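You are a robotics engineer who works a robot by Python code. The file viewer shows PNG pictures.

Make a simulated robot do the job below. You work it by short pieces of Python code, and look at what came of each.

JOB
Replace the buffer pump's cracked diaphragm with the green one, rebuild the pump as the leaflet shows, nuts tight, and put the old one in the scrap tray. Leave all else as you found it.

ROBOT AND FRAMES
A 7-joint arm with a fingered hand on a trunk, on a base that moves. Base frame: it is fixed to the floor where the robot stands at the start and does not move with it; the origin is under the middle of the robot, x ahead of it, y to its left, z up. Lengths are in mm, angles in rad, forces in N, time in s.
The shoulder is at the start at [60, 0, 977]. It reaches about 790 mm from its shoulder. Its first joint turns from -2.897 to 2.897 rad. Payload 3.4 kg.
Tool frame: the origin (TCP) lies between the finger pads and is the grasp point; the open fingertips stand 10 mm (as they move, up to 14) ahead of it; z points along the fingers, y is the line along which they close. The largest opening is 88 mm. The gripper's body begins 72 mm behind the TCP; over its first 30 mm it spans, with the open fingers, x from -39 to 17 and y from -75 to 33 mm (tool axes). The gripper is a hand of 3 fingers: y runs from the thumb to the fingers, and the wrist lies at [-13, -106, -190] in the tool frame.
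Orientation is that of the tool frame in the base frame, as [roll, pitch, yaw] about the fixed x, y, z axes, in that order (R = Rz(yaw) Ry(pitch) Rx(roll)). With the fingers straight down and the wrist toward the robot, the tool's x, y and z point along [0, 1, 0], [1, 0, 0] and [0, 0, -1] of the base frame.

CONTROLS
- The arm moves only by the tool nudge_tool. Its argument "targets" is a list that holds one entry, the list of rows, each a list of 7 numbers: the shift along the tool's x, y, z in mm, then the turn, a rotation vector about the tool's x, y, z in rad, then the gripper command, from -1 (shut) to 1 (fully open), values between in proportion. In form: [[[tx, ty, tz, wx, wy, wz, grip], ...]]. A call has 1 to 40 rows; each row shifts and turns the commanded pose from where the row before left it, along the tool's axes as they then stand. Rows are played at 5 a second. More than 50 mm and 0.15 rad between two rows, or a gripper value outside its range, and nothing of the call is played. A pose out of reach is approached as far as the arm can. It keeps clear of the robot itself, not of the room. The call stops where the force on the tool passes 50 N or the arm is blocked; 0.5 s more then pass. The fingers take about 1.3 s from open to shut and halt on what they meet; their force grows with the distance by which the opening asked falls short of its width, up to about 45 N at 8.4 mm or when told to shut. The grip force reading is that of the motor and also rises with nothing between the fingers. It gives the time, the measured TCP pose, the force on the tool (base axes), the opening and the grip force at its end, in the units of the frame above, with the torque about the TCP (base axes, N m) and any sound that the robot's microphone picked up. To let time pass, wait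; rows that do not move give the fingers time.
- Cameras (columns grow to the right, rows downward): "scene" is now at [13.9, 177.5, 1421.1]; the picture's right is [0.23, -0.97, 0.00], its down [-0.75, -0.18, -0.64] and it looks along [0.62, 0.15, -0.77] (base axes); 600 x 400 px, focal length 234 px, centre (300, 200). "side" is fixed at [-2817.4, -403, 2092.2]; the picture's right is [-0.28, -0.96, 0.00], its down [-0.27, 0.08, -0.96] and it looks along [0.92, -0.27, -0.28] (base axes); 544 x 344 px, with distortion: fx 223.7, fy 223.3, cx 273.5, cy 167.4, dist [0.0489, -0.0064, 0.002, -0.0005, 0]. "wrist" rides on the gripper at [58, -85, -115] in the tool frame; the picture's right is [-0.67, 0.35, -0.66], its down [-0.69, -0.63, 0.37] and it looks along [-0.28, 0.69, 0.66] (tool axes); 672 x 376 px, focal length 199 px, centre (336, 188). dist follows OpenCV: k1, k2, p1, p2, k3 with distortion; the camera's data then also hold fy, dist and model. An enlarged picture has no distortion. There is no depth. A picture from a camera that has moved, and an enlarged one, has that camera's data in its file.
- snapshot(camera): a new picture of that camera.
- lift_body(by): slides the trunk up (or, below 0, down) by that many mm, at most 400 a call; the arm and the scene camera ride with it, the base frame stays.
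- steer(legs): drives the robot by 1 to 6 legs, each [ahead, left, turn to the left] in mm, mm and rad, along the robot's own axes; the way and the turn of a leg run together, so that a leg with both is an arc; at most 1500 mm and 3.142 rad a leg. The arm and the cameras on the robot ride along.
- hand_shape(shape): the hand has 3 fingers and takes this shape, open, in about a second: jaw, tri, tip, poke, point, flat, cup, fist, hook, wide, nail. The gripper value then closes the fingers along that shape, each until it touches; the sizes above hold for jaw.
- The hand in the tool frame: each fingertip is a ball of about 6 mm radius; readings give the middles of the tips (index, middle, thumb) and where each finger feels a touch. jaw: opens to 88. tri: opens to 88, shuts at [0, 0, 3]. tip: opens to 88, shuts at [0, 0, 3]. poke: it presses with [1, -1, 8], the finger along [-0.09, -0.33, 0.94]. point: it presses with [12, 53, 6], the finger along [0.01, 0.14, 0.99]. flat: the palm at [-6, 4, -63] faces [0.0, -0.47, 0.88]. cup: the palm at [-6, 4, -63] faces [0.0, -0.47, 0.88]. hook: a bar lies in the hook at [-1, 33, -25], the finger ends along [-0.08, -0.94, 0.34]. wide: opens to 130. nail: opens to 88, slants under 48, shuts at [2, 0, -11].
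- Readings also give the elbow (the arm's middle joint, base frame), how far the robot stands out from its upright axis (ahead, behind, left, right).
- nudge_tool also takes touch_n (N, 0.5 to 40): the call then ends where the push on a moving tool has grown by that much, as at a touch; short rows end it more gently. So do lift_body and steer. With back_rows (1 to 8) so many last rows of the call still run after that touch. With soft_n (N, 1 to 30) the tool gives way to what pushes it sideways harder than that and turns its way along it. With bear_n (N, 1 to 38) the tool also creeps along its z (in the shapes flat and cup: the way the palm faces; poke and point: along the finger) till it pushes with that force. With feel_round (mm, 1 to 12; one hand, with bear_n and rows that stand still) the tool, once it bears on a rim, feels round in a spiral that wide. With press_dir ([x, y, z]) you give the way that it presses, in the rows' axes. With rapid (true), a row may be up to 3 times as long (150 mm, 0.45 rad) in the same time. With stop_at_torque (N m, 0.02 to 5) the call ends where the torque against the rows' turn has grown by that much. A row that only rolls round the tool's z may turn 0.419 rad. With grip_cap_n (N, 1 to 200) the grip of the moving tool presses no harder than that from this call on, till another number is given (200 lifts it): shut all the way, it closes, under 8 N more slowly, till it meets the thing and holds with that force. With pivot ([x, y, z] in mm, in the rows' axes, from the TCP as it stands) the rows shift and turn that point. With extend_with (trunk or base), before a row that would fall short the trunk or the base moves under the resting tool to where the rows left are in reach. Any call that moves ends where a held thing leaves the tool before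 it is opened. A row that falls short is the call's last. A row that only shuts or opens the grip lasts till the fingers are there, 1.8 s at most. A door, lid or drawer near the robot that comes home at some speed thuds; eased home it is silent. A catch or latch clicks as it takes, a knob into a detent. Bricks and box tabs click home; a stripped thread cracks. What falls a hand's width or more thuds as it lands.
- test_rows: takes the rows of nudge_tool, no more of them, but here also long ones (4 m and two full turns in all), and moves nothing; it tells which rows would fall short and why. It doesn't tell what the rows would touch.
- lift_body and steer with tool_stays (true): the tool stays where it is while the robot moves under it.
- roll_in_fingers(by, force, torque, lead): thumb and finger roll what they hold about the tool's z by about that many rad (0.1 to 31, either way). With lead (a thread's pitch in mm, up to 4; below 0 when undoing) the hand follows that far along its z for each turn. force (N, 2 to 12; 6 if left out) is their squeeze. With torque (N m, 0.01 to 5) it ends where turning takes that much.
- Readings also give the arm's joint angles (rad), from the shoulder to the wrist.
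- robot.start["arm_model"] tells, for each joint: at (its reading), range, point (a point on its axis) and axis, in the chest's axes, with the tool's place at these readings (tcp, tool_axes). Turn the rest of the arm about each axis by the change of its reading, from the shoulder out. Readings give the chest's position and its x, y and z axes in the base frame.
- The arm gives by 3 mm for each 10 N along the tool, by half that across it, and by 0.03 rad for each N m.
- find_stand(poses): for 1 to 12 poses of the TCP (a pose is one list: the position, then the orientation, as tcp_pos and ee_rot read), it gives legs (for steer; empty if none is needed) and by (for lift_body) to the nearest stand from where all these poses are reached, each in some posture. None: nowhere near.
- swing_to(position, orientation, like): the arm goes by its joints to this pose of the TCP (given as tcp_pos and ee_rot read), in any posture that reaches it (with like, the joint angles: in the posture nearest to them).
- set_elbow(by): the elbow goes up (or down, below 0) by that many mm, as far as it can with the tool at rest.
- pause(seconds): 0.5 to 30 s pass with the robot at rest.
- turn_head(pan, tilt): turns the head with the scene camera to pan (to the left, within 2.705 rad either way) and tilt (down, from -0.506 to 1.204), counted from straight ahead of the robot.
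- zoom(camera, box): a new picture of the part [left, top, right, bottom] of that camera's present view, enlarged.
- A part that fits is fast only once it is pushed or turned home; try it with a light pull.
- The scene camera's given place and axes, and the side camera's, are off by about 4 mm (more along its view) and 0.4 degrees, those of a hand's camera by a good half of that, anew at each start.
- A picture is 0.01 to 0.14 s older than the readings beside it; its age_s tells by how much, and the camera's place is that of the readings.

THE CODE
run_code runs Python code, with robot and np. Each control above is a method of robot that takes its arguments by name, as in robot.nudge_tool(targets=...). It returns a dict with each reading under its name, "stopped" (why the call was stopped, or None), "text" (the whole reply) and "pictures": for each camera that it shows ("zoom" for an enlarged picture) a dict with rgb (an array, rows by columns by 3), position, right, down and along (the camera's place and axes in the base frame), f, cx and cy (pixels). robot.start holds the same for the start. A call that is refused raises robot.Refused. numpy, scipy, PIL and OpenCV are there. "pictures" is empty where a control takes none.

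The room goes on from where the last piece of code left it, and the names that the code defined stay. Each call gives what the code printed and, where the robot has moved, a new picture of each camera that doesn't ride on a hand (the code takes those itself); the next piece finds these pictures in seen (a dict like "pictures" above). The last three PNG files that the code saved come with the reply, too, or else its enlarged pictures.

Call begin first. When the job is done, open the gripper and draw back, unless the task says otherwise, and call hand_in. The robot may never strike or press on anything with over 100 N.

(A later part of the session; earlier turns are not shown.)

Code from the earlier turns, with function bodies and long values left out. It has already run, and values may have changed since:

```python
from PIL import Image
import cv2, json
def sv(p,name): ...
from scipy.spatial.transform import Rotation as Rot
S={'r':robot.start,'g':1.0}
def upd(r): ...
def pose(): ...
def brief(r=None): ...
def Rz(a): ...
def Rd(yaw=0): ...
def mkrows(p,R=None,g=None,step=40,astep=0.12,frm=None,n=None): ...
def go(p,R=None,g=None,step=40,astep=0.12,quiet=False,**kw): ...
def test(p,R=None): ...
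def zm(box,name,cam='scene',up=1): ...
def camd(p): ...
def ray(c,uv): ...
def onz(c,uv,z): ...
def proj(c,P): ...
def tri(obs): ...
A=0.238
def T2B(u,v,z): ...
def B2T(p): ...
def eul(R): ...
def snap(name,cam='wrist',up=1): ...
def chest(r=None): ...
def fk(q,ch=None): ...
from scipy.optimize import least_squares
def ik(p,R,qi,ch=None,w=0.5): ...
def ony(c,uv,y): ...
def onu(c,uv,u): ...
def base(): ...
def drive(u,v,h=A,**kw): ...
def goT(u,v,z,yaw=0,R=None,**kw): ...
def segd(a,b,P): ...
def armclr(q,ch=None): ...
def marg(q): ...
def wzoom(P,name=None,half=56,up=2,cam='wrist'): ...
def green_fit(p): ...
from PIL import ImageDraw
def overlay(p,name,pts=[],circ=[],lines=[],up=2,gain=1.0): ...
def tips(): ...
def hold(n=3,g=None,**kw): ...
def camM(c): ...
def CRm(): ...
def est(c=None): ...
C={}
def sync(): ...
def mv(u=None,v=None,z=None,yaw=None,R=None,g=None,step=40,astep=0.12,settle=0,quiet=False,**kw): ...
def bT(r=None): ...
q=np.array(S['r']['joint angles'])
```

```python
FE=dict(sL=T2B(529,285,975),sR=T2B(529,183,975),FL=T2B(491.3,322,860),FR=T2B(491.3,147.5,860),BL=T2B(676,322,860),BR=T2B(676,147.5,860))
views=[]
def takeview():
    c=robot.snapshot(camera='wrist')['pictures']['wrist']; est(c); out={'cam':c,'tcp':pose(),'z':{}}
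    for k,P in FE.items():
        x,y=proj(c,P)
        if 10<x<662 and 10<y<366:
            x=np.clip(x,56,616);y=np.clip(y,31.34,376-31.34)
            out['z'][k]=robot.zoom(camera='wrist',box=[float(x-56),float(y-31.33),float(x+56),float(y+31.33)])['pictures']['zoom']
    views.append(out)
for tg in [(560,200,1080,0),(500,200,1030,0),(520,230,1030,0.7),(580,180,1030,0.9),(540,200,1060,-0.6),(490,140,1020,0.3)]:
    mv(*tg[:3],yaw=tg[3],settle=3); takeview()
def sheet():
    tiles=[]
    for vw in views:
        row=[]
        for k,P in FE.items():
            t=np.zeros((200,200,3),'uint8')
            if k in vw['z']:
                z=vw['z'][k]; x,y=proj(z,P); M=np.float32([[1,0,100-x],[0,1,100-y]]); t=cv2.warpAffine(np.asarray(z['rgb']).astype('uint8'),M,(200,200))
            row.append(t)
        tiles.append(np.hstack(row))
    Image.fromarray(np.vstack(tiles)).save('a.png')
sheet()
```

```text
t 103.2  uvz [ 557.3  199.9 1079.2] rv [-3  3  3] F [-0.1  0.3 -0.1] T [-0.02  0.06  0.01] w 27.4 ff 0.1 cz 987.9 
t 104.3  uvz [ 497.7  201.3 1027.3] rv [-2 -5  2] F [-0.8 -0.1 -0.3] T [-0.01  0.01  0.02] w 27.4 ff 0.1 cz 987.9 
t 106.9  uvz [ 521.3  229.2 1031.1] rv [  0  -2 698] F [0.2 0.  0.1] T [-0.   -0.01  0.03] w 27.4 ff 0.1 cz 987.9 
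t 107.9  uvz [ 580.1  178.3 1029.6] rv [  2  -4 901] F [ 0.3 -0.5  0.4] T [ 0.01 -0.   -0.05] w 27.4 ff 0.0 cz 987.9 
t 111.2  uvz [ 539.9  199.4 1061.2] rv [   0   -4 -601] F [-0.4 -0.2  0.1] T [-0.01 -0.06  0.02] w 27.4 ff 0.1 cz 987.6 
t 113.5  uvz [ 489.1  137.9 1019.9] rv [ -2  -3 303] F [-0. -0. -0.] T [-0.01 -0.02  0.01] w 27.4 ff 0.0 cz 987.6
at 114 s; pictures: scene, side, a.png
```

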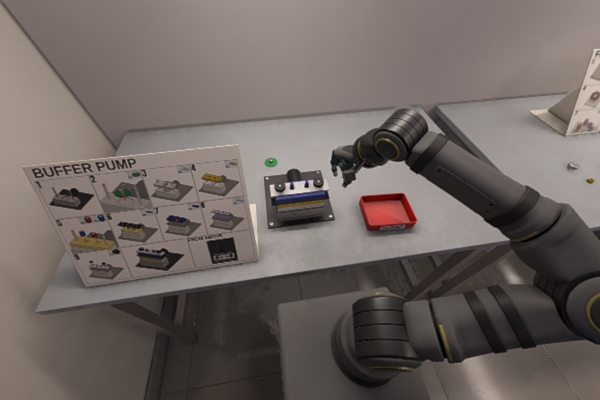

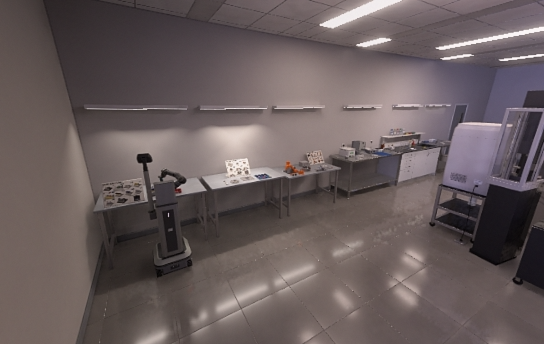

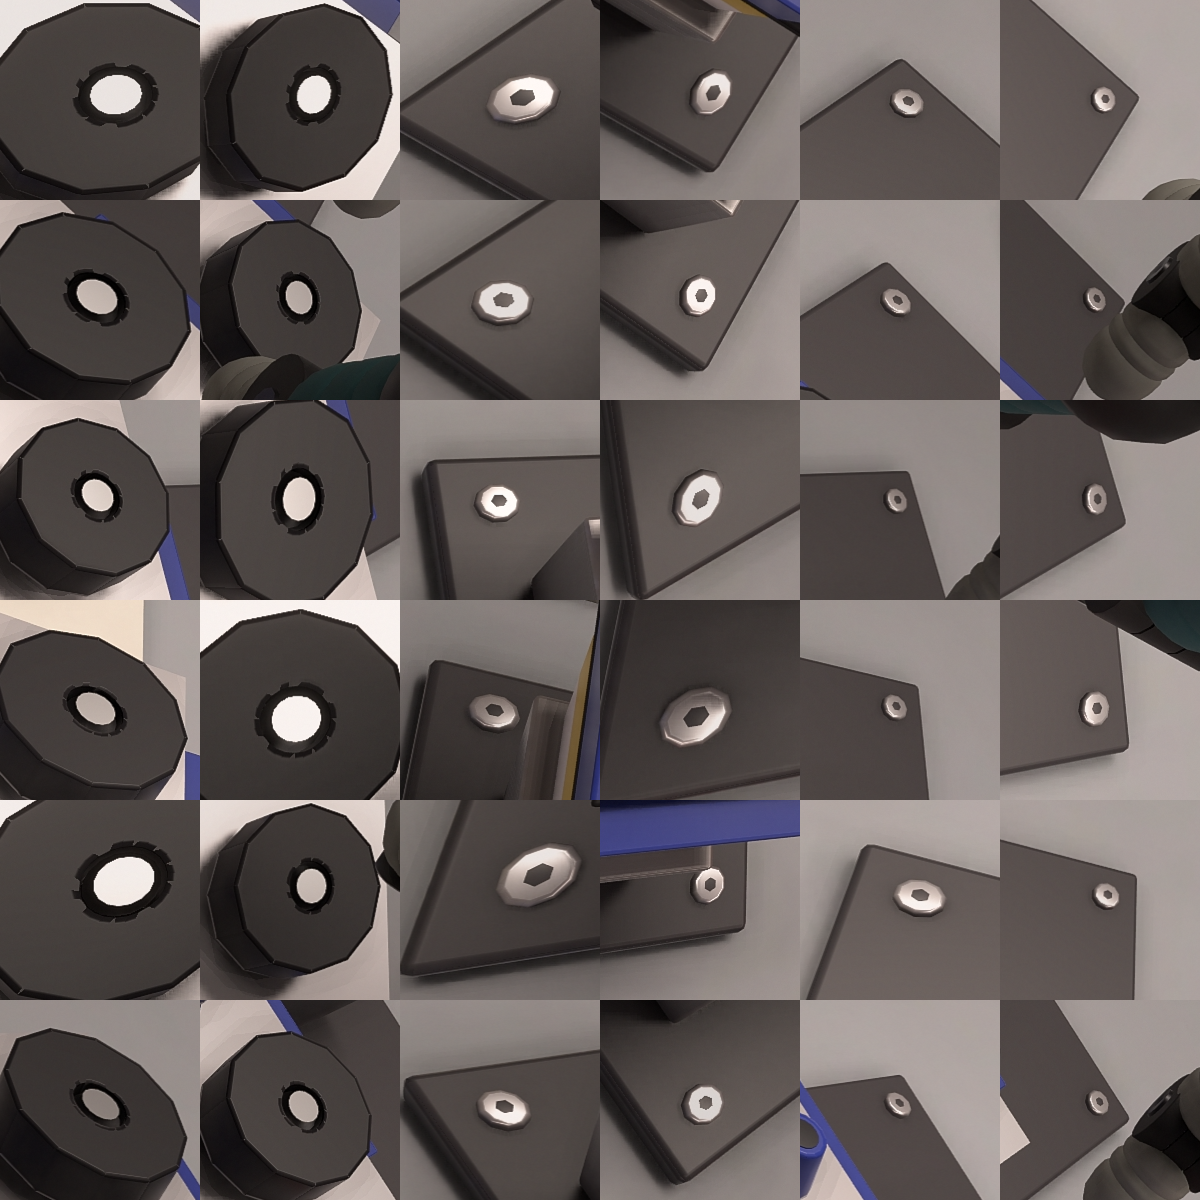

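```python
picks=[[(116,94),(314,95),(523,97),(713,93),(908,101),(1104,99)],
[(97,296),(299,297),(504,300),(701,295),(897,300),(1097,298)],
[(98,494),(299,499),(499,500),(701,499),(897,500),(1097,499)],
[(96,708),(297,719),(495,710),(696,716),(896,707),(1097,708)],
[(124,881),(311,886),(539,874),(710,884),(920,896),(1107,895)],
[(101,1104),(304,1107),(505,1107),(706,1103),(899,1103),(1099,1101)]]
def blob(z,uv,bright,rad):
    g=np.asarray(z['rgb']).astype(float).mean(2); g=cv2.GaussianBlur(g,(0,0),0.6); x,y=int(uv[0]),int(uv[1]); c=g[y,x]
    w=g[max(0,y-rad):y+rad+1,max(0,x-rad):x+rad+1]
    th=(c+np.percentile(w,3))/2 if bright else c+0.3*(np.percentile(w,90)-c)
    m=(g>th) if bright else (g<th)
    n,l=cv2.connectedComponents(m.astype('uint8'),connectivity=4); ys,xs=np.nonzero(l==l[y,x])
    return np.array([xs.mean()+.5,ys.mean()+.5]),len(xs)
OBS=[];keys=list(FE)
for i,vw in enumerate(views):
    for j,k in enumerate(keys):
        z=vw['z'][k]; uv=proj(z,FE[k])+np.array(picks[i][j])-[200*j+100,200*i+100]
        u2,n=blob(z,uv,j<2,35 if j<2 else 10)
        if np.linalg.norm(u2-uv)>2.5: print('manual',i,k,u2-uv,n); u2=uv
        OBS.append((i,j,z,u2))
def corr(c,x,e=None):
    M=camM(c); pos=np.array(c['position'])+M@x[:3]; M=M@Rot.from_rotvec(x[3:6]/1000).as_matrix()
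    if e is not None: pos=pos+e[:3]; M=Rot.from_rotvec(e[3:]/1000).as_matrix()@M
    d=dict(c); d.update(position=pos,right=M[:,0],down=M[:,1],along=M[:,2]); return d
nv=len(views)
def res(X):
    x=X[:6];P=X[6:24].reshape(6,3);E=X[24:].reshape(nv,6); r=[]
    for i,j,z,uv in OBS: r+=list((proj(corr(z,x,E[i]),P[j])-uv)/0.6)
    r+=list(x[:3]/2.5)+list(x[3:]/4.5)+list((E[:,:3]/0.4).ravel())+list((E[:,3:]/1.0).ravel())
    return np.array(r)
X0=np.r_[np.zeros(6),np.array(list(FE.values())).ravel(),np.zeros(6*nv)]
s=least_squares(res,X0,loss='soft_l1'); X=s.x
cov=np.linalg.inv(s.jac.T@s.jac)
print('mount',X[:6],np.sqrt(np.diag(cov))[:6],'tool',CRm()@X[:3]); print('rms px',0.6*np.sqrt(np.mean(s.fun[:72]**2)))
for k,P in zip(keys,X[6:24].reshape(6,3)): print(k,B2T(P))
print(X[24:].reshape(nv,6), np.sqrt(np.diag(cov))[6:9])
```

```text
mount [-0.67  1.49 -1.51 -4.65  3.93  0.98] [1.95 1.21 2.04 3.02 2.14 2.84] tool [-0.15 -2.22 -0.01]
rms px 0.1150977432760492
sL [529.2  283.65 972.43]
sR [528.95 179.62 972.52]
FL [491.27 319.67 856.67]
FR [490.85 143.61 856.86]
BL [677.57 319.26 856.47]
BR [677.04 143.11 856.78]
[[-0.16  0.19 -0.11  0.43 -0.12  0.73]
 [ 0.28 -0.71 -0.06 -0.52 -1.91 -1.23]
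 [ 0.08 -0.41 -0.47 -0.21  0.    0.22]
 [-0.01  0.96  0.18  0.2   0.56 -0.06]
 [ 0.1   0.21  0.42  0.19  1.27  0.87]
 [-0.3  -0.1   0.02 -0.08 -0.09 -1.36]] [0.72 0.61 3.  ]
at 114 s; pictures: none, as the robot has not moved
```

```python
MX=X[:6].copy()
def cc(c): return corr(c,MX)
mv(529,179.6,1005,yaw=0,g=-0.85,settle=4); print(S['r']['fingertips'])
zz=[]
for k in range(2):
    mv(z=987,step=10,settle=1,quiet=True)
    r=mv(z=970,step=1.2,touch_n=1.5); e=B2T(est()[0]); print(e, r.get('touch'))
z=wzoom(C['p'],'a.png',half=80)
mv(z=1010,step=15)
```

```text
t 115.1  uvz [ 527.6  178.6 1005.7] rv [-1  2  0] F [ 0.4  0.1 -0.3] T [ 0.02 -0.01  0.01] w 5.1 ff 0.0 cz 987.6 
[[0.0, 8.9, 4.3], [-6.7, -3.0, -38.7], [-0.1, -9.9, 3.0]]
t 117.4 stopped in row 5: the force on the tool changed by as much as was aske uvz [527.2 178.3 984.7] rv [-1  2  0] F [-0.3 -0.   0.7] T [ 0.01 -0.01 -0.01] w 9.2 ff 0.1 cz 987.6 
[528.07 178.91 984.99] None
t 119.3 stopped in row 4: the force on the tool changed by as much as was aske uvz [528.8 178.4 985.9] rv [-1  3  0] F [-0.9 -0.8  0. ] T [0.05 0.01 0.01] w 8.4 ff 0.1 cz 987.6 ['touch: [-, -, [3.2, -13.4, 10.1]]']
[528.83 178.94 985.23] [None, None, [3.2, -13.4, 10.1]]
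t 120.3  uvz [ 528.5  178.5 1012. ] rv [-1  2  1] F [ 0.1 -0.1  0.8] T [-0.01  0.03 -0.01] w 7.9 ff 0.0 cz 987.6
at 120 s; pictures: scene, side, a.png
```

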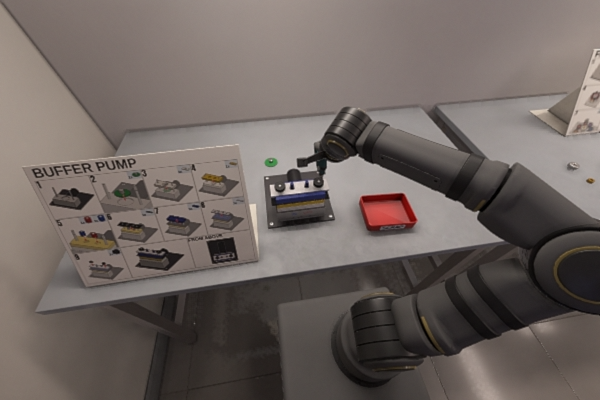

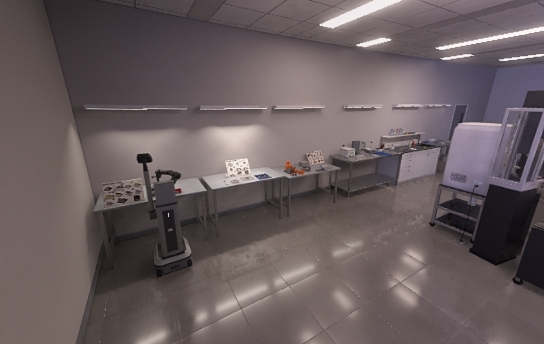

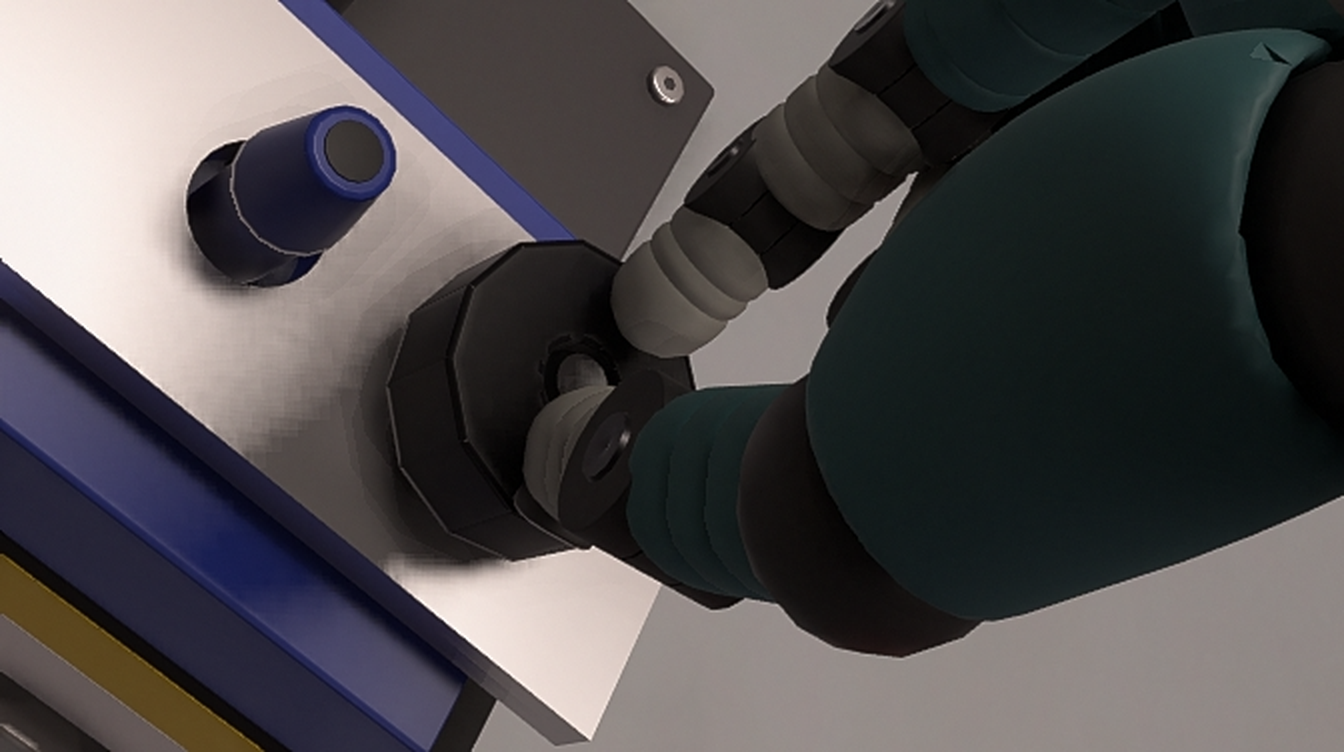

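```python
def res2(X): return np.r_[res(X),(X[6+5]-975.0)/0.3]
s=least_squares(res2,X,loss='soft_l1'); X=s.x; MX=X[:6].copy(); print(MX,CRm()@MX[:3])
for k,P in zip(keys,X[6:24].reshape(6,3)): print(k,B2T(P)); FE[k]=P
def grab(pts,cam='wrist',maxz=6):
    """zoom tiles covering the given 3D points"""
    c=robot.snapshot(camera=cam)['pictures'][cam]; H,W=c['rgb'].shape[:2]
    if cam=='wrist': est(c)
    f=cc if cam=='wrist' else (lambda x:x)
    uv=proj(f(c),np.array(pts)); lo=np.clip(uv.min(0)-3,0,[W,H]); hi=np.clip(uv.max(0)+3,0,[W,H])
    w,h=W/maxz,H/maxz; nx=int(np.ceil((hi[0]-lo[0])/(w-2))); ny=int(np.ceil((hi[1]-lo[1])/(h-2))); T=[f(c)]
    for i in range(nx):
        for j in range(ny):
            x=np.clip((lo[0]+hi[0])/2+(i-(nx-1)/2)*(w-2),w/2,W-w/2); y=np.clip((lo[1]+hi[1])/2+(j-(ny-1)/2)*(h-2),h/2,H-h/2)
            T.append(f(robot.zoom(camera=cam,box=[float(x-w/2),float(y-h/2),float(x+w/2),float(y+h/2)])['pictures']['zoom']))
    return T
def sample(T,P):
    out=np.zeros(P.shape[:-1]+(3,),'float32')
    for z in T:
        uv=proj(z,P); H,W=z['rgb'].shape[:2]; ok=(uv[...,0]>1)&(uv[...,0]<W-1)&(uv[...,1]>1)&(uv[...,1]<H-1)&((P-z['position'])@z['along']>0)
        if ok.any():
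            im=cv2.remap(np.asarray(z['rgb']).astype('float32'),(uv[...,0]-.5).astype('float32'),(uv[...,1]-.5).astype('float32'),cv2.INTER_CUBIC); out[ok]=im[ok]
    return out
def T2Bn(U,V,Z): return np.stack([U*np.cos(A)-V*np.sin(A),U*np.sin(A)+V*np.cos(A),Z+0*U],-1)
def rect(T,kind,val,a,b,name=None,s=6,gamma=0.75,tick=10,marks=[]):
    """top: z=val, a=(v range), b=(u range); front: u=val, a=v range, b=z range. picture right = -v, up = +u / +z"""
    av=a[1]-(np.arange(int((a[1]-a[0])*s))+.5)/s; bv=b[1]-(np.arange(int((b[1]-b[0])*s))+.5)/s
    AA,BB=np.meshgrid(av,bv)
    P=T2Bn(BB,AA,val) if kind=='top' else T2Bn(val+0*AA,AA,BB)
    o=sample(T,P); im=Image.fromarray((255*(np.clip(o,0,255)/255)**gamma).astype('uint8')); d=ImageDraw.Draw(im)
    for t in np.arange(np.ceil(a[0]/tick)*tick,a[1],tick):
        x=(a[1]-t)*s; d.line([x,0,x,8],fill='yellow'); d.line([x,im.height-8,x,im.height],fill='yellow'); d.text((x-8,9),'%d'%t,fill='yellow')
    for t in np.arange(np.ceil(b[0]/tick)*tick,b[1],tick):
        y=(b[1]-t)*s; d.line([0,y,8,y],fill='yellow'); d.line([im.width-8,y,im.width,y],fill='yellow'); d.text((10,y-5),'%d'%t,fill='yellow')
    for (mb,ma,r) in marks:
        x,y=(a[1]-ma)*s,(b[1]-mb)*s; d.ellipse([x-r*s,y-r*s,x+r*s,y+r*s],outline='cyan')
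    if name: im.save(name)
    return im
def box3(u,v,z): return [T2B(a,b,c) for a in u for b in v for c in z]
mv(560,200,1080,yaw=0,settle=3)
TA_=grab(box3((495,565),(145,320),(940,975)))
mv(450,190,965,yaw=0,settle=3)
TB_=grab(box3((495,530),(145,320),(860,975)))
rect(TA_,'top',963,(140,325),(490,570),'a.png'); rect(TB_,'front',504,(140,325),(850,990),'b.png')
```

```text
[ 0.86  0.64 -3.   -4.58  4.02  0.93] [-0.16 -2.19 -2.31]
sL [529.19 283.6  974.88]
sR [528.94 179.64 974.98]
FL [491.3  319.58 859.23]
FR [490.88 143.66 859.42]
BL [677.43 319.17 859.06]
BR [676.9  143.17 859.37]
t 121.4  uvz [ 558.1  197.2 1079.6] rv [-1  3  0] F [ 0.  -0.   0.6] T [ 0.05 -0.01 -0.01] w 8.5 ff 0.1 cz 987.6 
t 122.9  uvz [449.  190.6 965.8] rv [-1 -1  0] F [-0.7  0.1 -0.5] T [-0.03 -0.02 -0.02] w 8.5 ff 0.1 cz 987.6
at 123 s; pictures: scene, side, a.png, b.png
```

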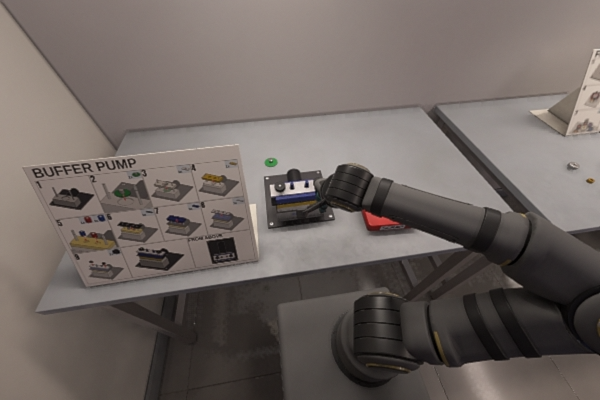

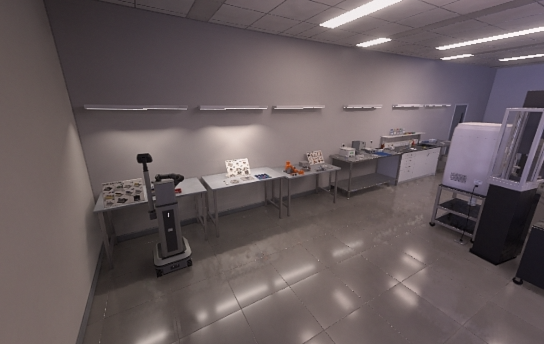

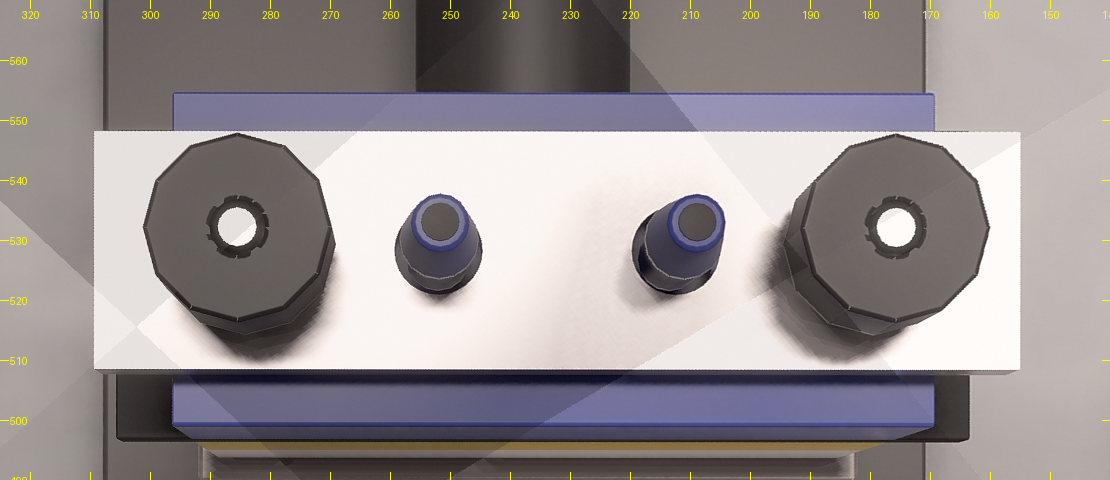

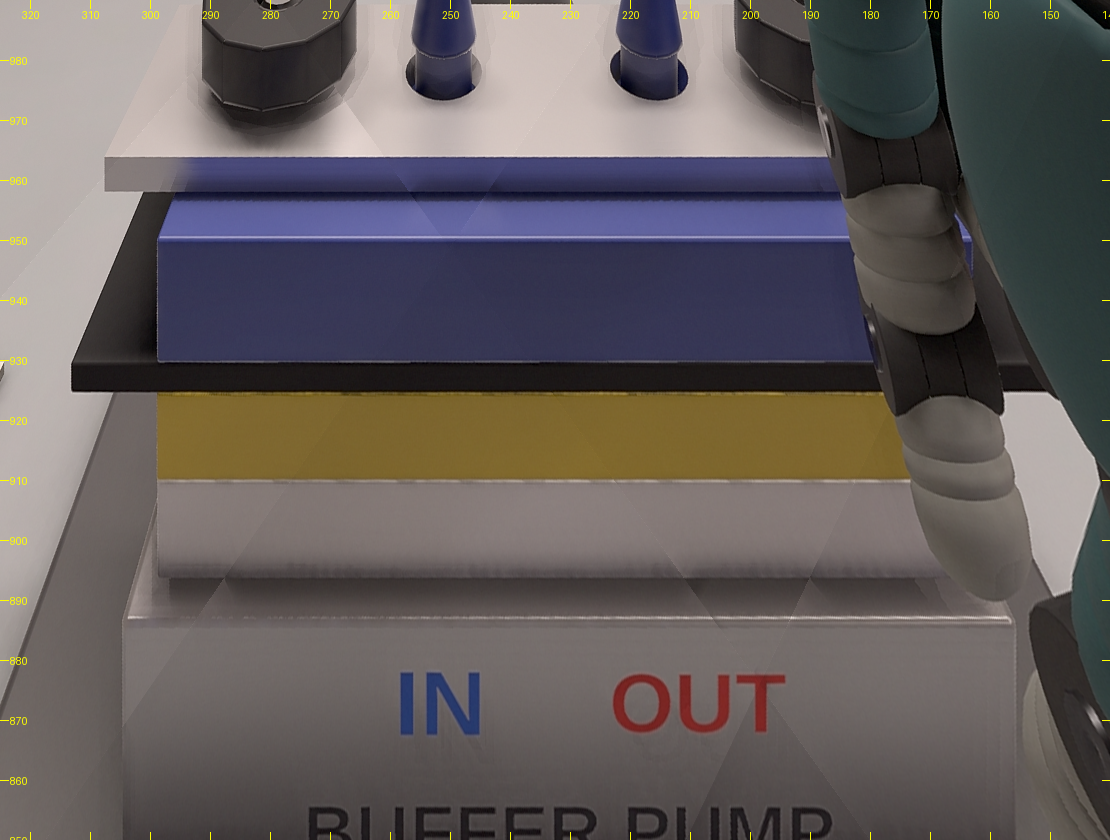

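```python
rect(TB_,'front',500.4,(140,325),(850,990),'b.png')
SL=B2T(FE['sL']);SR=B2T(FE['sR'])
def G(w): return float(np.clip(w/44-1,-1,1))
def fine(u,v,z,yaw=None,n=3,tol=0.6,**kw):
    mv(u,v,z,yaw=yaw,settle=2,quiet=True,**kw); t=np.array([u,v,z]); Rt=C['R'] if yaw is None else Rd(A+yaw)
    for i in range(n):
        pe,Re=est(); e=t-B2T(pe)
        if np.abs(e).max()<tol: break
        c=B2T(C['p'])+0.8*e; mv(*c,settle=2,quiet=True,**kw)
    pe,Re=est(); C['off']=B2T(C['p'])-t
    print('fine',B2T(pe).round(2),'cmd',B2T(C['p']).round(2),'rv',(B2T(Rot.from_matrix(Re@Rt.T).as_rotvec())*1000).round())
mv(z=1010,quiet=True); mv(SR[0],SR[1],1010,yaw=0,g=G(44),quiet=True)
fine(SR[0],SR[1],992,yaw=0)
mv(z=972+C['off'][2],step=4,touch_n=3,settle=2); print(B2T(est()[0]),S['r']['fingertips'])
z=wzoom(C['p'],'a.png',half=80)
```

```text
fine [528.87 179.77 991.65] cmd [530.53 179.59 990.07] rv [-1. -1. -1.]
t 129.3  uvz [529.  178.9 970.3] rv [-1 -1  0] F [0.2 0.1 0.4] T [-0.01  0.01  0.01] w 42.6 ff 0.1 cz 987.6 
[529.15 179.18 970.28] [[0.2, 27.9, 2.9], [-6.7, -3.0, -38.7], [0.5, -29.1, 3.3]]
at 129 s; pictures: scene, side, b.png, a.png
```

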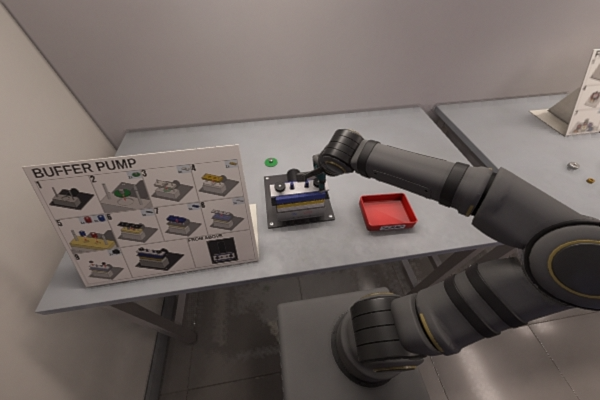

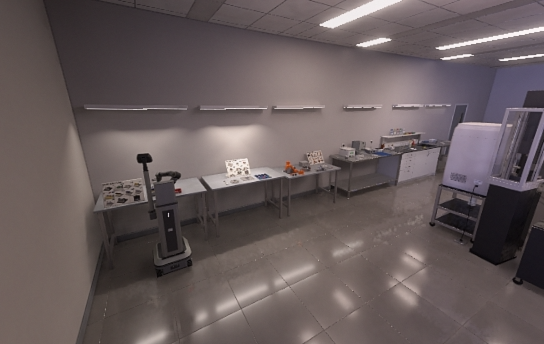

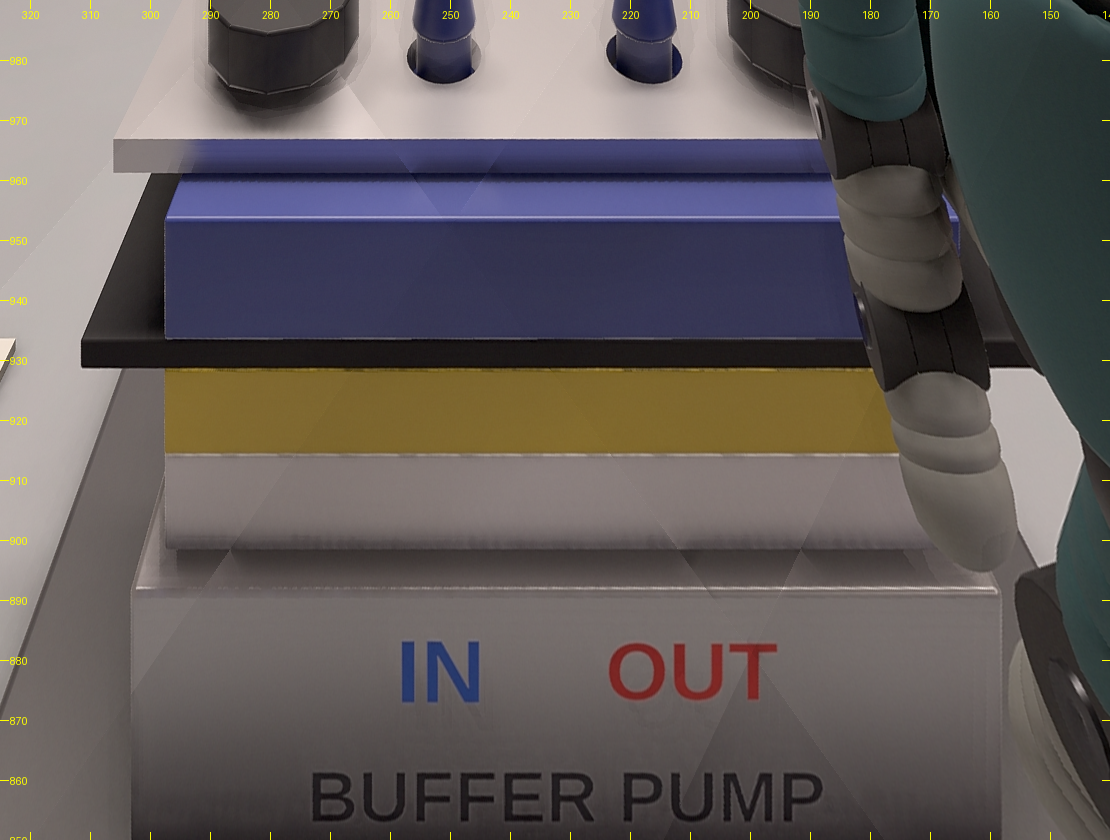

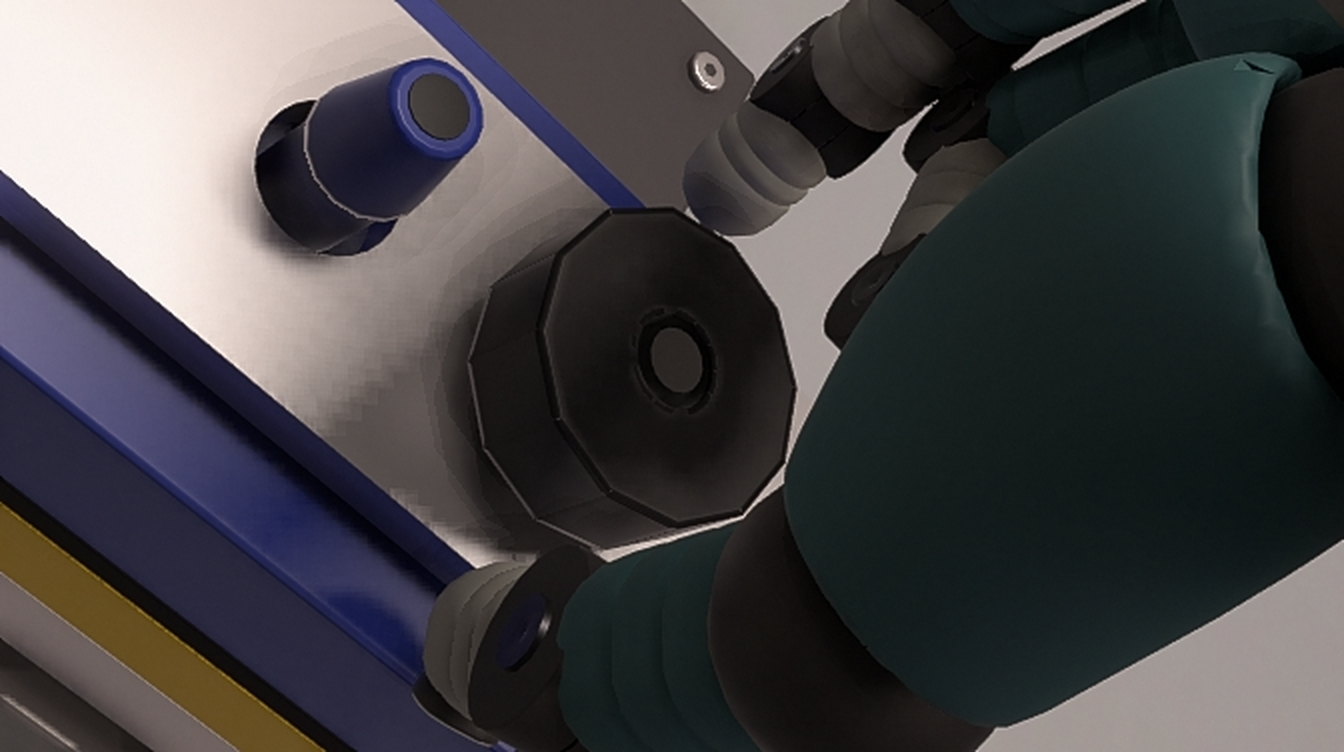

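```python
mv(z=972,settle=2)
hold(1,grip_cap_n=200)
r=upd(robot.roll_in_fingers(by=-1.3,force=10,lead=-1.25)); print(r['text'])
z=wzoom(T2B(SR[0],SR[1],970),'a.png',half=80)
```

```text
t 130.0  uvz [531.2 179.7 971.6] rv [-1 -1  0] F [-0.2 -0.1 -0.1] T [0.   0.   0.02] w 42.6 ff 0.0 cz 987.6 
t: 139.6
tcp_pos: [474.4, 300.4, 971.5]
ee_rot: [-3.141, 0.003, 3.109]
wrist_force: [1.4, -0.4, -0.1]
mean force: [0.57, 0.17, 0.1]
torque: [0.01, 0.0, -0.03]
grip_width: 33.6
finger_force: 0.1
shape: tip
fingertips: [[-0.2, 22.7, 4.4], [-7.2, -2.4, -40.4], [0.0, -23.6, 1.6]]
joint angles: [1.311, 1.222, 1.908, 1.857, -0.742, 1.257, -0.674]
elbow: [271.5, -19.6, 1088.5]
trunk travel left (down, up): [-460.0, 130.0]
robot x, y, heading: [67.3, 161.6, 0.231]
stands out: [473.0, 278.0, 278.0, 297.0]
chest position: [67.3, 161.4, 985.0]
chest axes: [[0.9722, 0.234, 0.0002], [-0.234, 0.9722, 0.0], [-0.0002, 0.0, 1.0]]
head pan, tilt: [-0.152, 0.901]
fingers rolled: -1.292
strokes: 2
at 140 s; pictures: scene, side, a.png
```

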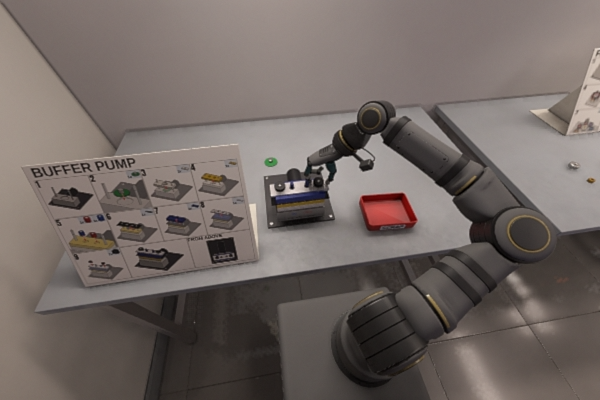

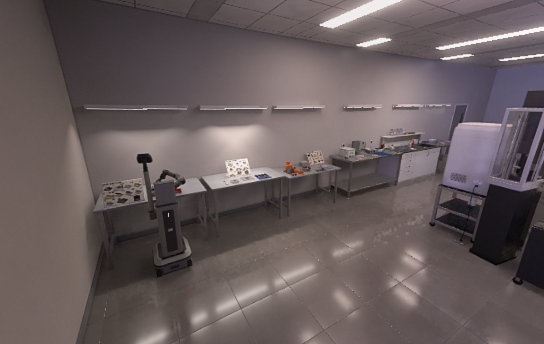

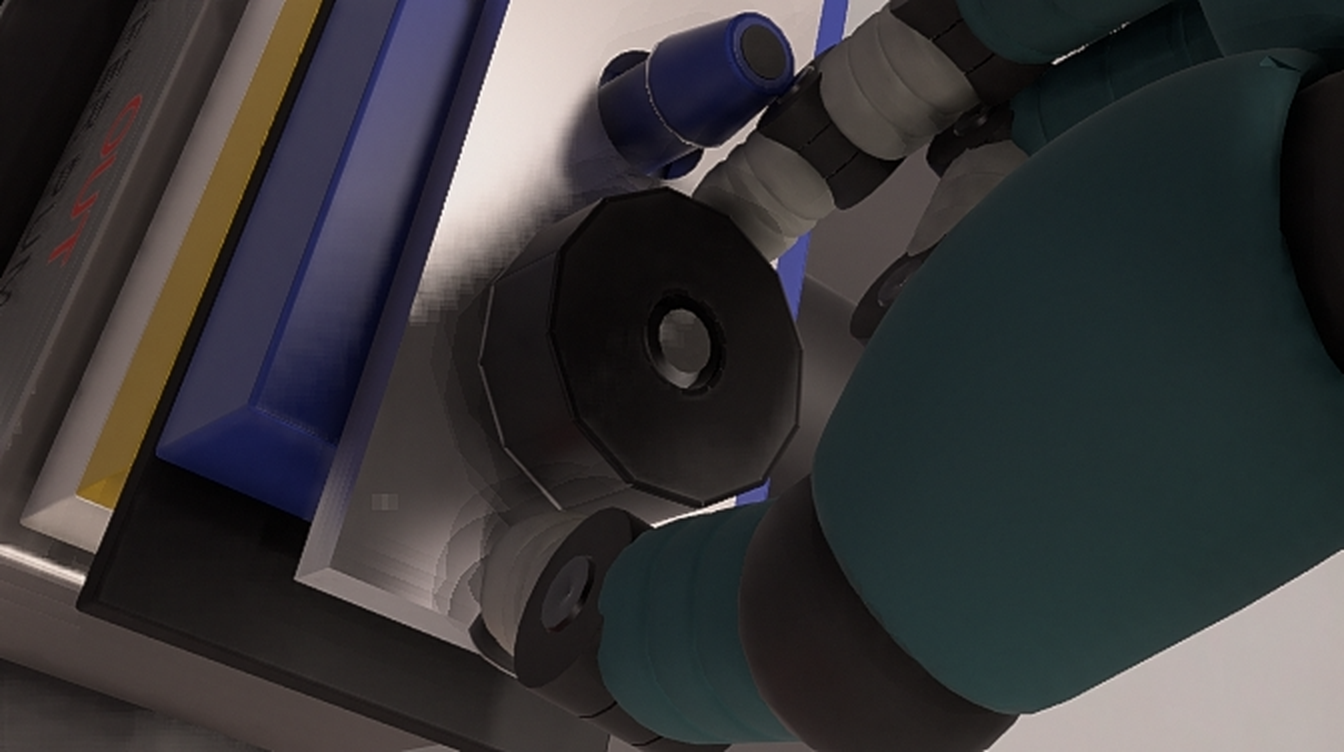

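```python
import time
def nutview(S_,name,z=975,s=12):
    T=grab(box3((S_[0]-18,S_[0]+18),(S_[1]-18,S_[1]+18),(z-15,z+3)))
    rect(T,'top',z,(S_[1]-30,S_[1]+30),(S_[0]-30,S_[0]+30),name,s=s,gamma=0.55,marks=[(S_[0],S_[1],15),(S_[0],S_[1],3.2)]); return T
print(sync())
mv(SR[0],SR[1],972,yaw=1.3,g=G(36),settle=1)
mv(yaw=0,astep=0.3,settle=2)
fine(SR[0],SR[1],972,yaw=0)
T=nutview(SR,'a.png')
def stroke(y0,y1,dz=0,cap=20,wopen=38,verbose=True,**kw):
    mv(yaw=y0,g=G(wopen),astep=0.4,settle=1,quiet=True)
    hold(1,g=-1,grip_cap_n=cap); r0=S['r']
    r=mv(z=B2T(C['p'])[2]+dz,yaw=y1,astep=0.2,settle=2,quiet=True,**kw)
    if verbose: print('  grip w',r0['grip_width'],'F',B2T(r0['wrist_force']).round(1),end=' | '); bT(r)
    hold(1,g=G(wopen))
    return r
t0=time.time()
for i in range(3): stroke(-1.0,1.0,dz=0.4)
mv(yaw=0,astep=0.4,settle=2)
print(time.time()-t0)
T=nutview(SR,'b.png')
```

```text
[530.99 179.39 971.47]
t 140.3  uvz [528.8 179.3 973.5] rv [   3    3 1297] F [ 1.7 -1.1  0.7] T [0.05 0.08 0.02] w 35.0 ff 0.2 cz 985.0 
t 142.0  uvz [528.9 178.8 973.7] rv [-1  2 -4] F [-0.  -0.3  0. ] T [ 0.   -0.03 -0.01] w 35.1 ff 0.0 cz 986.9 
fine [528.13 178.25 972.33] cmd [528.44 178.53 972.12] rv [-2.  2. -3.]
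  grip w 19.8 F [ 1.8 -0.6  0.3] | t 150.4  uvz [527.2 181.  974.4] rv [  7  -2 998] F [ 2.3  3.7 -0.3] T [ 0.06 -0.06 -0.02] w 18.9 ff 20.5 cz 987.6 ['touch: [[0.1, 15.2, 4.1], -, [-1.5, -12.8, 2.0]]']
  grip w 24.1 F [-2.  -2.2  0.2] | t 158.2  uvz [531.  177.2 974.2] rv [  4 -10 998] F [ 6.4 -0.8  0. ] T [ 0.   -0.04 -0.06] w 21.3 ff 20.0 cz 987.5 ['touch: [[0.9, 15.1, 3.3], -, [0.5, -12.4, 1.6]]']
  grip w 20.2 F [ 0.2 -0.4  0.2] | t 166.6  uvz [528.4 179.8 973.5] rv [  1  -6 999] F [3.1 2.3 0.4] T [ 0.05 -0.04  0.  ] w 19.1 ff 20.1 cz 988.5 ['touch: [[0.6, 13.9, 3.6], -, [-0.3, -14.0, 2.0]]']
t 169.6  uvz [527.  179.3 972.7] rv [ 2  2 -1] F [ 0.2 -0.3 -0. ] T [-0.05 -0.02  0.01] w 39.4 ff 0.0 cz 988.2 
29.36364483833313
at 170 s; pictures: scene, side, a.png, b.png
```

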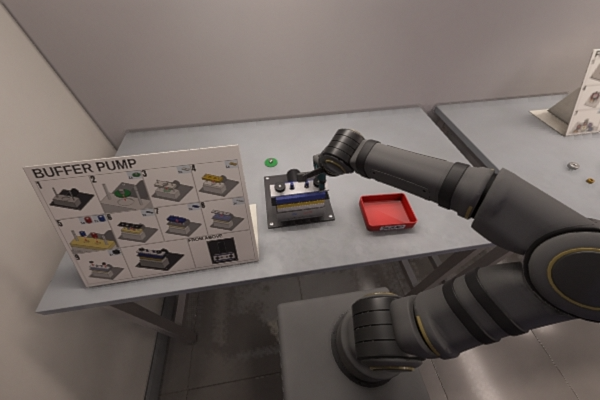

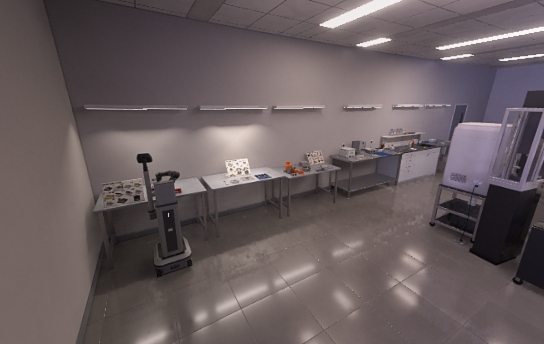

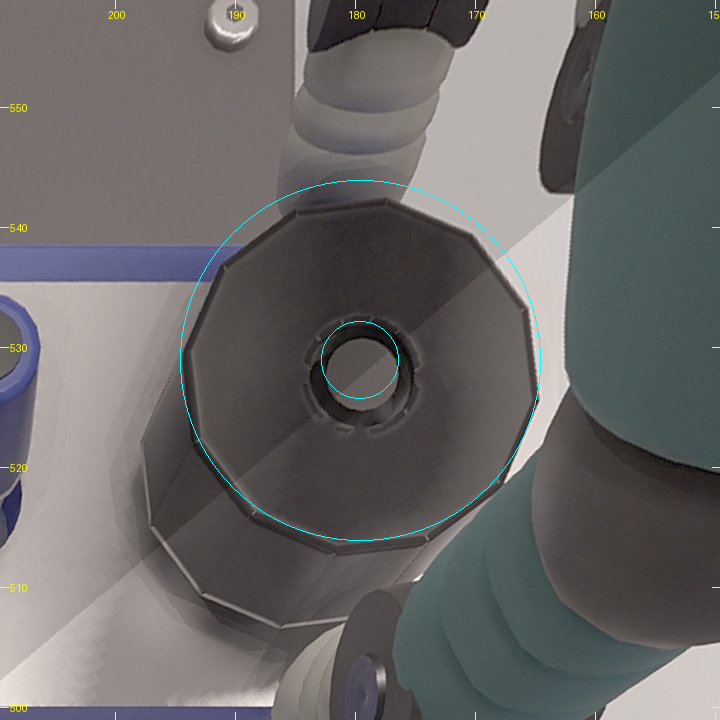

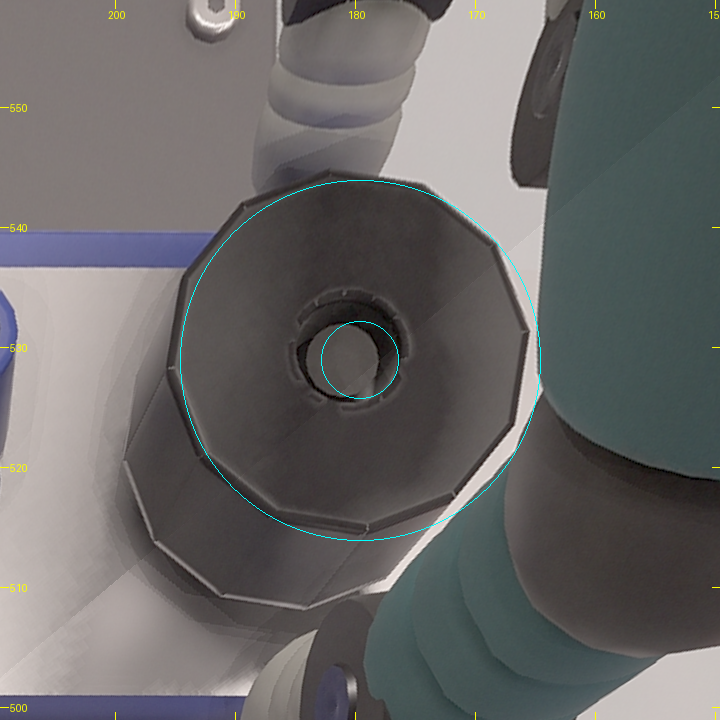

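```python
def mF(r): return B2T(r.get('mean force',r['wrist_force']))
NS={'rise':1.45}
def undo(S_,n,y0=-1.0,y1=1.0,cap=14,pull=2.0,off=(0.3,0,0)):
    for i in range(n):
        z=972+NS['rise']
        mv(S_[0]+off[0],S_[1]+off[1],z,yaw=C.get('yaw',None),quiet=True) if False else None
        mv(S_[0]+off[0],S_[1]+off[1],z,yaw=y0,g=G(38),astep=0.3,settle=1,quiet=True)
        hold(1,g=-1,grip_cap_n=cap)
        d=1.25*(y1-y0)/2/np.pi
        r=mv(z=z+d,yaw=y1,astep=0.25,settle=1,quiet=True); NS['rise']+=d
        r=mv(z=z+d+pull,settle=4,quiet=True); F=mF(r)
        print(i,'rise %.1f'%NS['rise'],'F',F.round(1),'z',r['tcp_pos'][2],'w',r['grip_width'],r.get('touch'),r['stopped'],[l for l in r['text'].split('\n') if 'sound' in l or 'hear' in l])
        if F[2]>-0.9:
            r=mv(z=z+d+pull+2,settle=4,quiet=True); F=mF(r); print('   more pull',F.round(1),r['tcp_pos'][2])
            if F[2]>-1.2: return True
        mv(z=z+d,quiet=True)
        hold(1,g=G(38))
    return False
print(undo(SR,6))
z=wzoom(T2B(SR[0],SR[1],970),'a.png',half=80)
```

```text
0 rise 1.8 F [ 0.6  2.2 -4. ] z 974.0 w 24.4 [[1.6, 14.2, 2.5], None, [0.1, -13.9, 1.7]] None []
1 rise 2.2 F [3.  0.7 0.2] z 974.1 w 21.7 [[-1.6, 13.6, 2.8], None, [-0.2, -14.8, 2.2]] None []
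   more pull [ 1.6  0.5 -4.5] 974.9
2 rise 2.6 F [ 2.   1.6 -2.7] z 974.6 w 20.9 [[0.3, 13.9, 3.4], None, [-0.6, -13.8, 1.2]] None []
3 rise 3.0 F [-1.1  2.1 -2.6] z 973.6 w 22.5 [[-0.5, 14.5, 2.8], None, [-0.7, -13.0, 1.9]] None []
4 rise 3.4 F [ 0.4 -2.2 -3.2] z 974.8 w 21.8 [[2.1, 14.7, 3.8], None, [-0.6, -13.6, 2.2]] None []
5 rise 3.8 F [ 4.2 -0.4 -3.2] z 975.7 w 24.1 [[0.1, 13.6, 3.1], None, [0.9, -14.4, 2.3]] None []
False
at 225 s; pictures: scene, side, a.png
```

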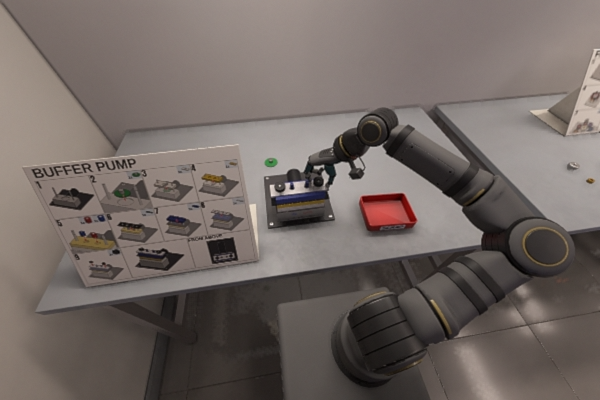

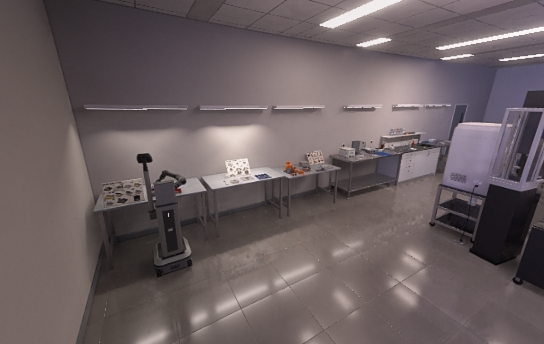

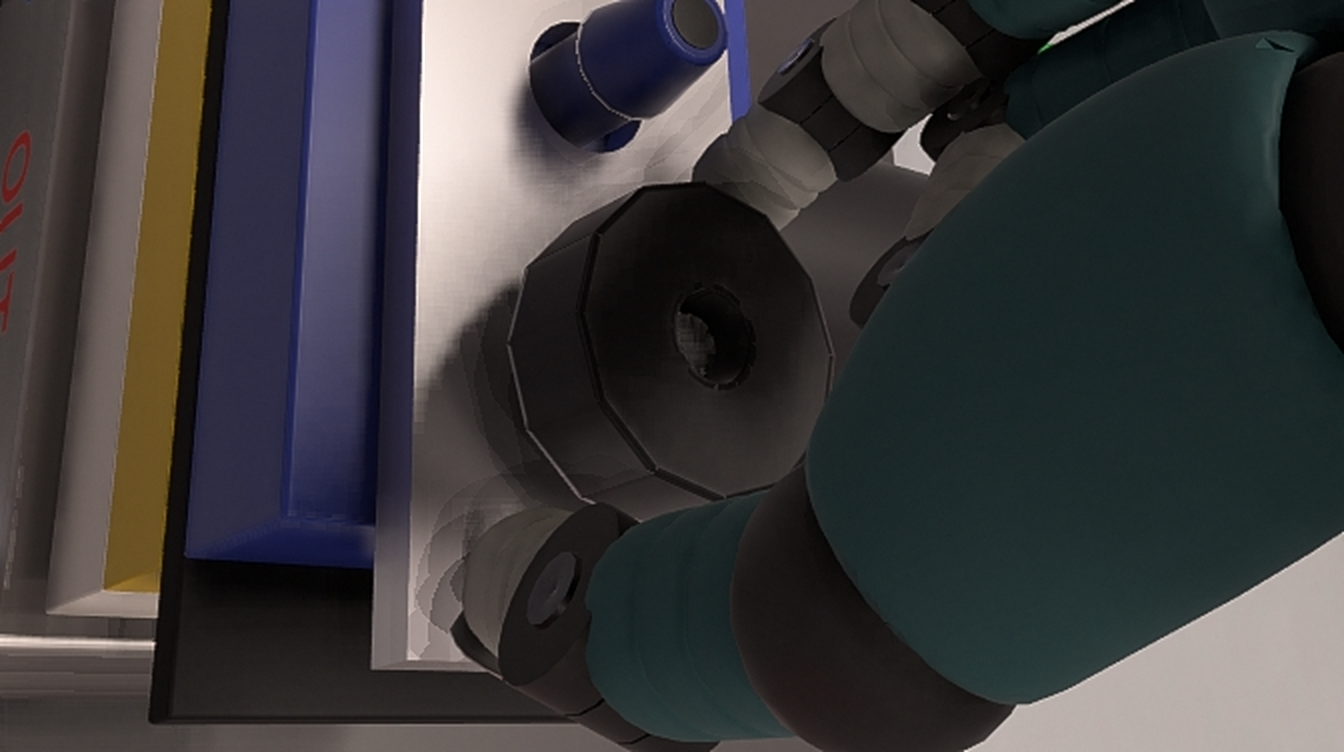

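```python
free=undo(SR,12); print(free)
z=wzoom(T2B(SR[0],SR[1],975),'a.png',half=80)
```

```text
0 rise 4.2 F [ 1.9  0.8 -0.3] z 972.9 w 22.2 [[1.3, 14.5, 2.6], None, [0.0, -14.3, 2.1]] None []
   more pull [ 0.9  0.6 -0.2] 978.6
True
at 234 s; pictures: scene, side, a.png
```

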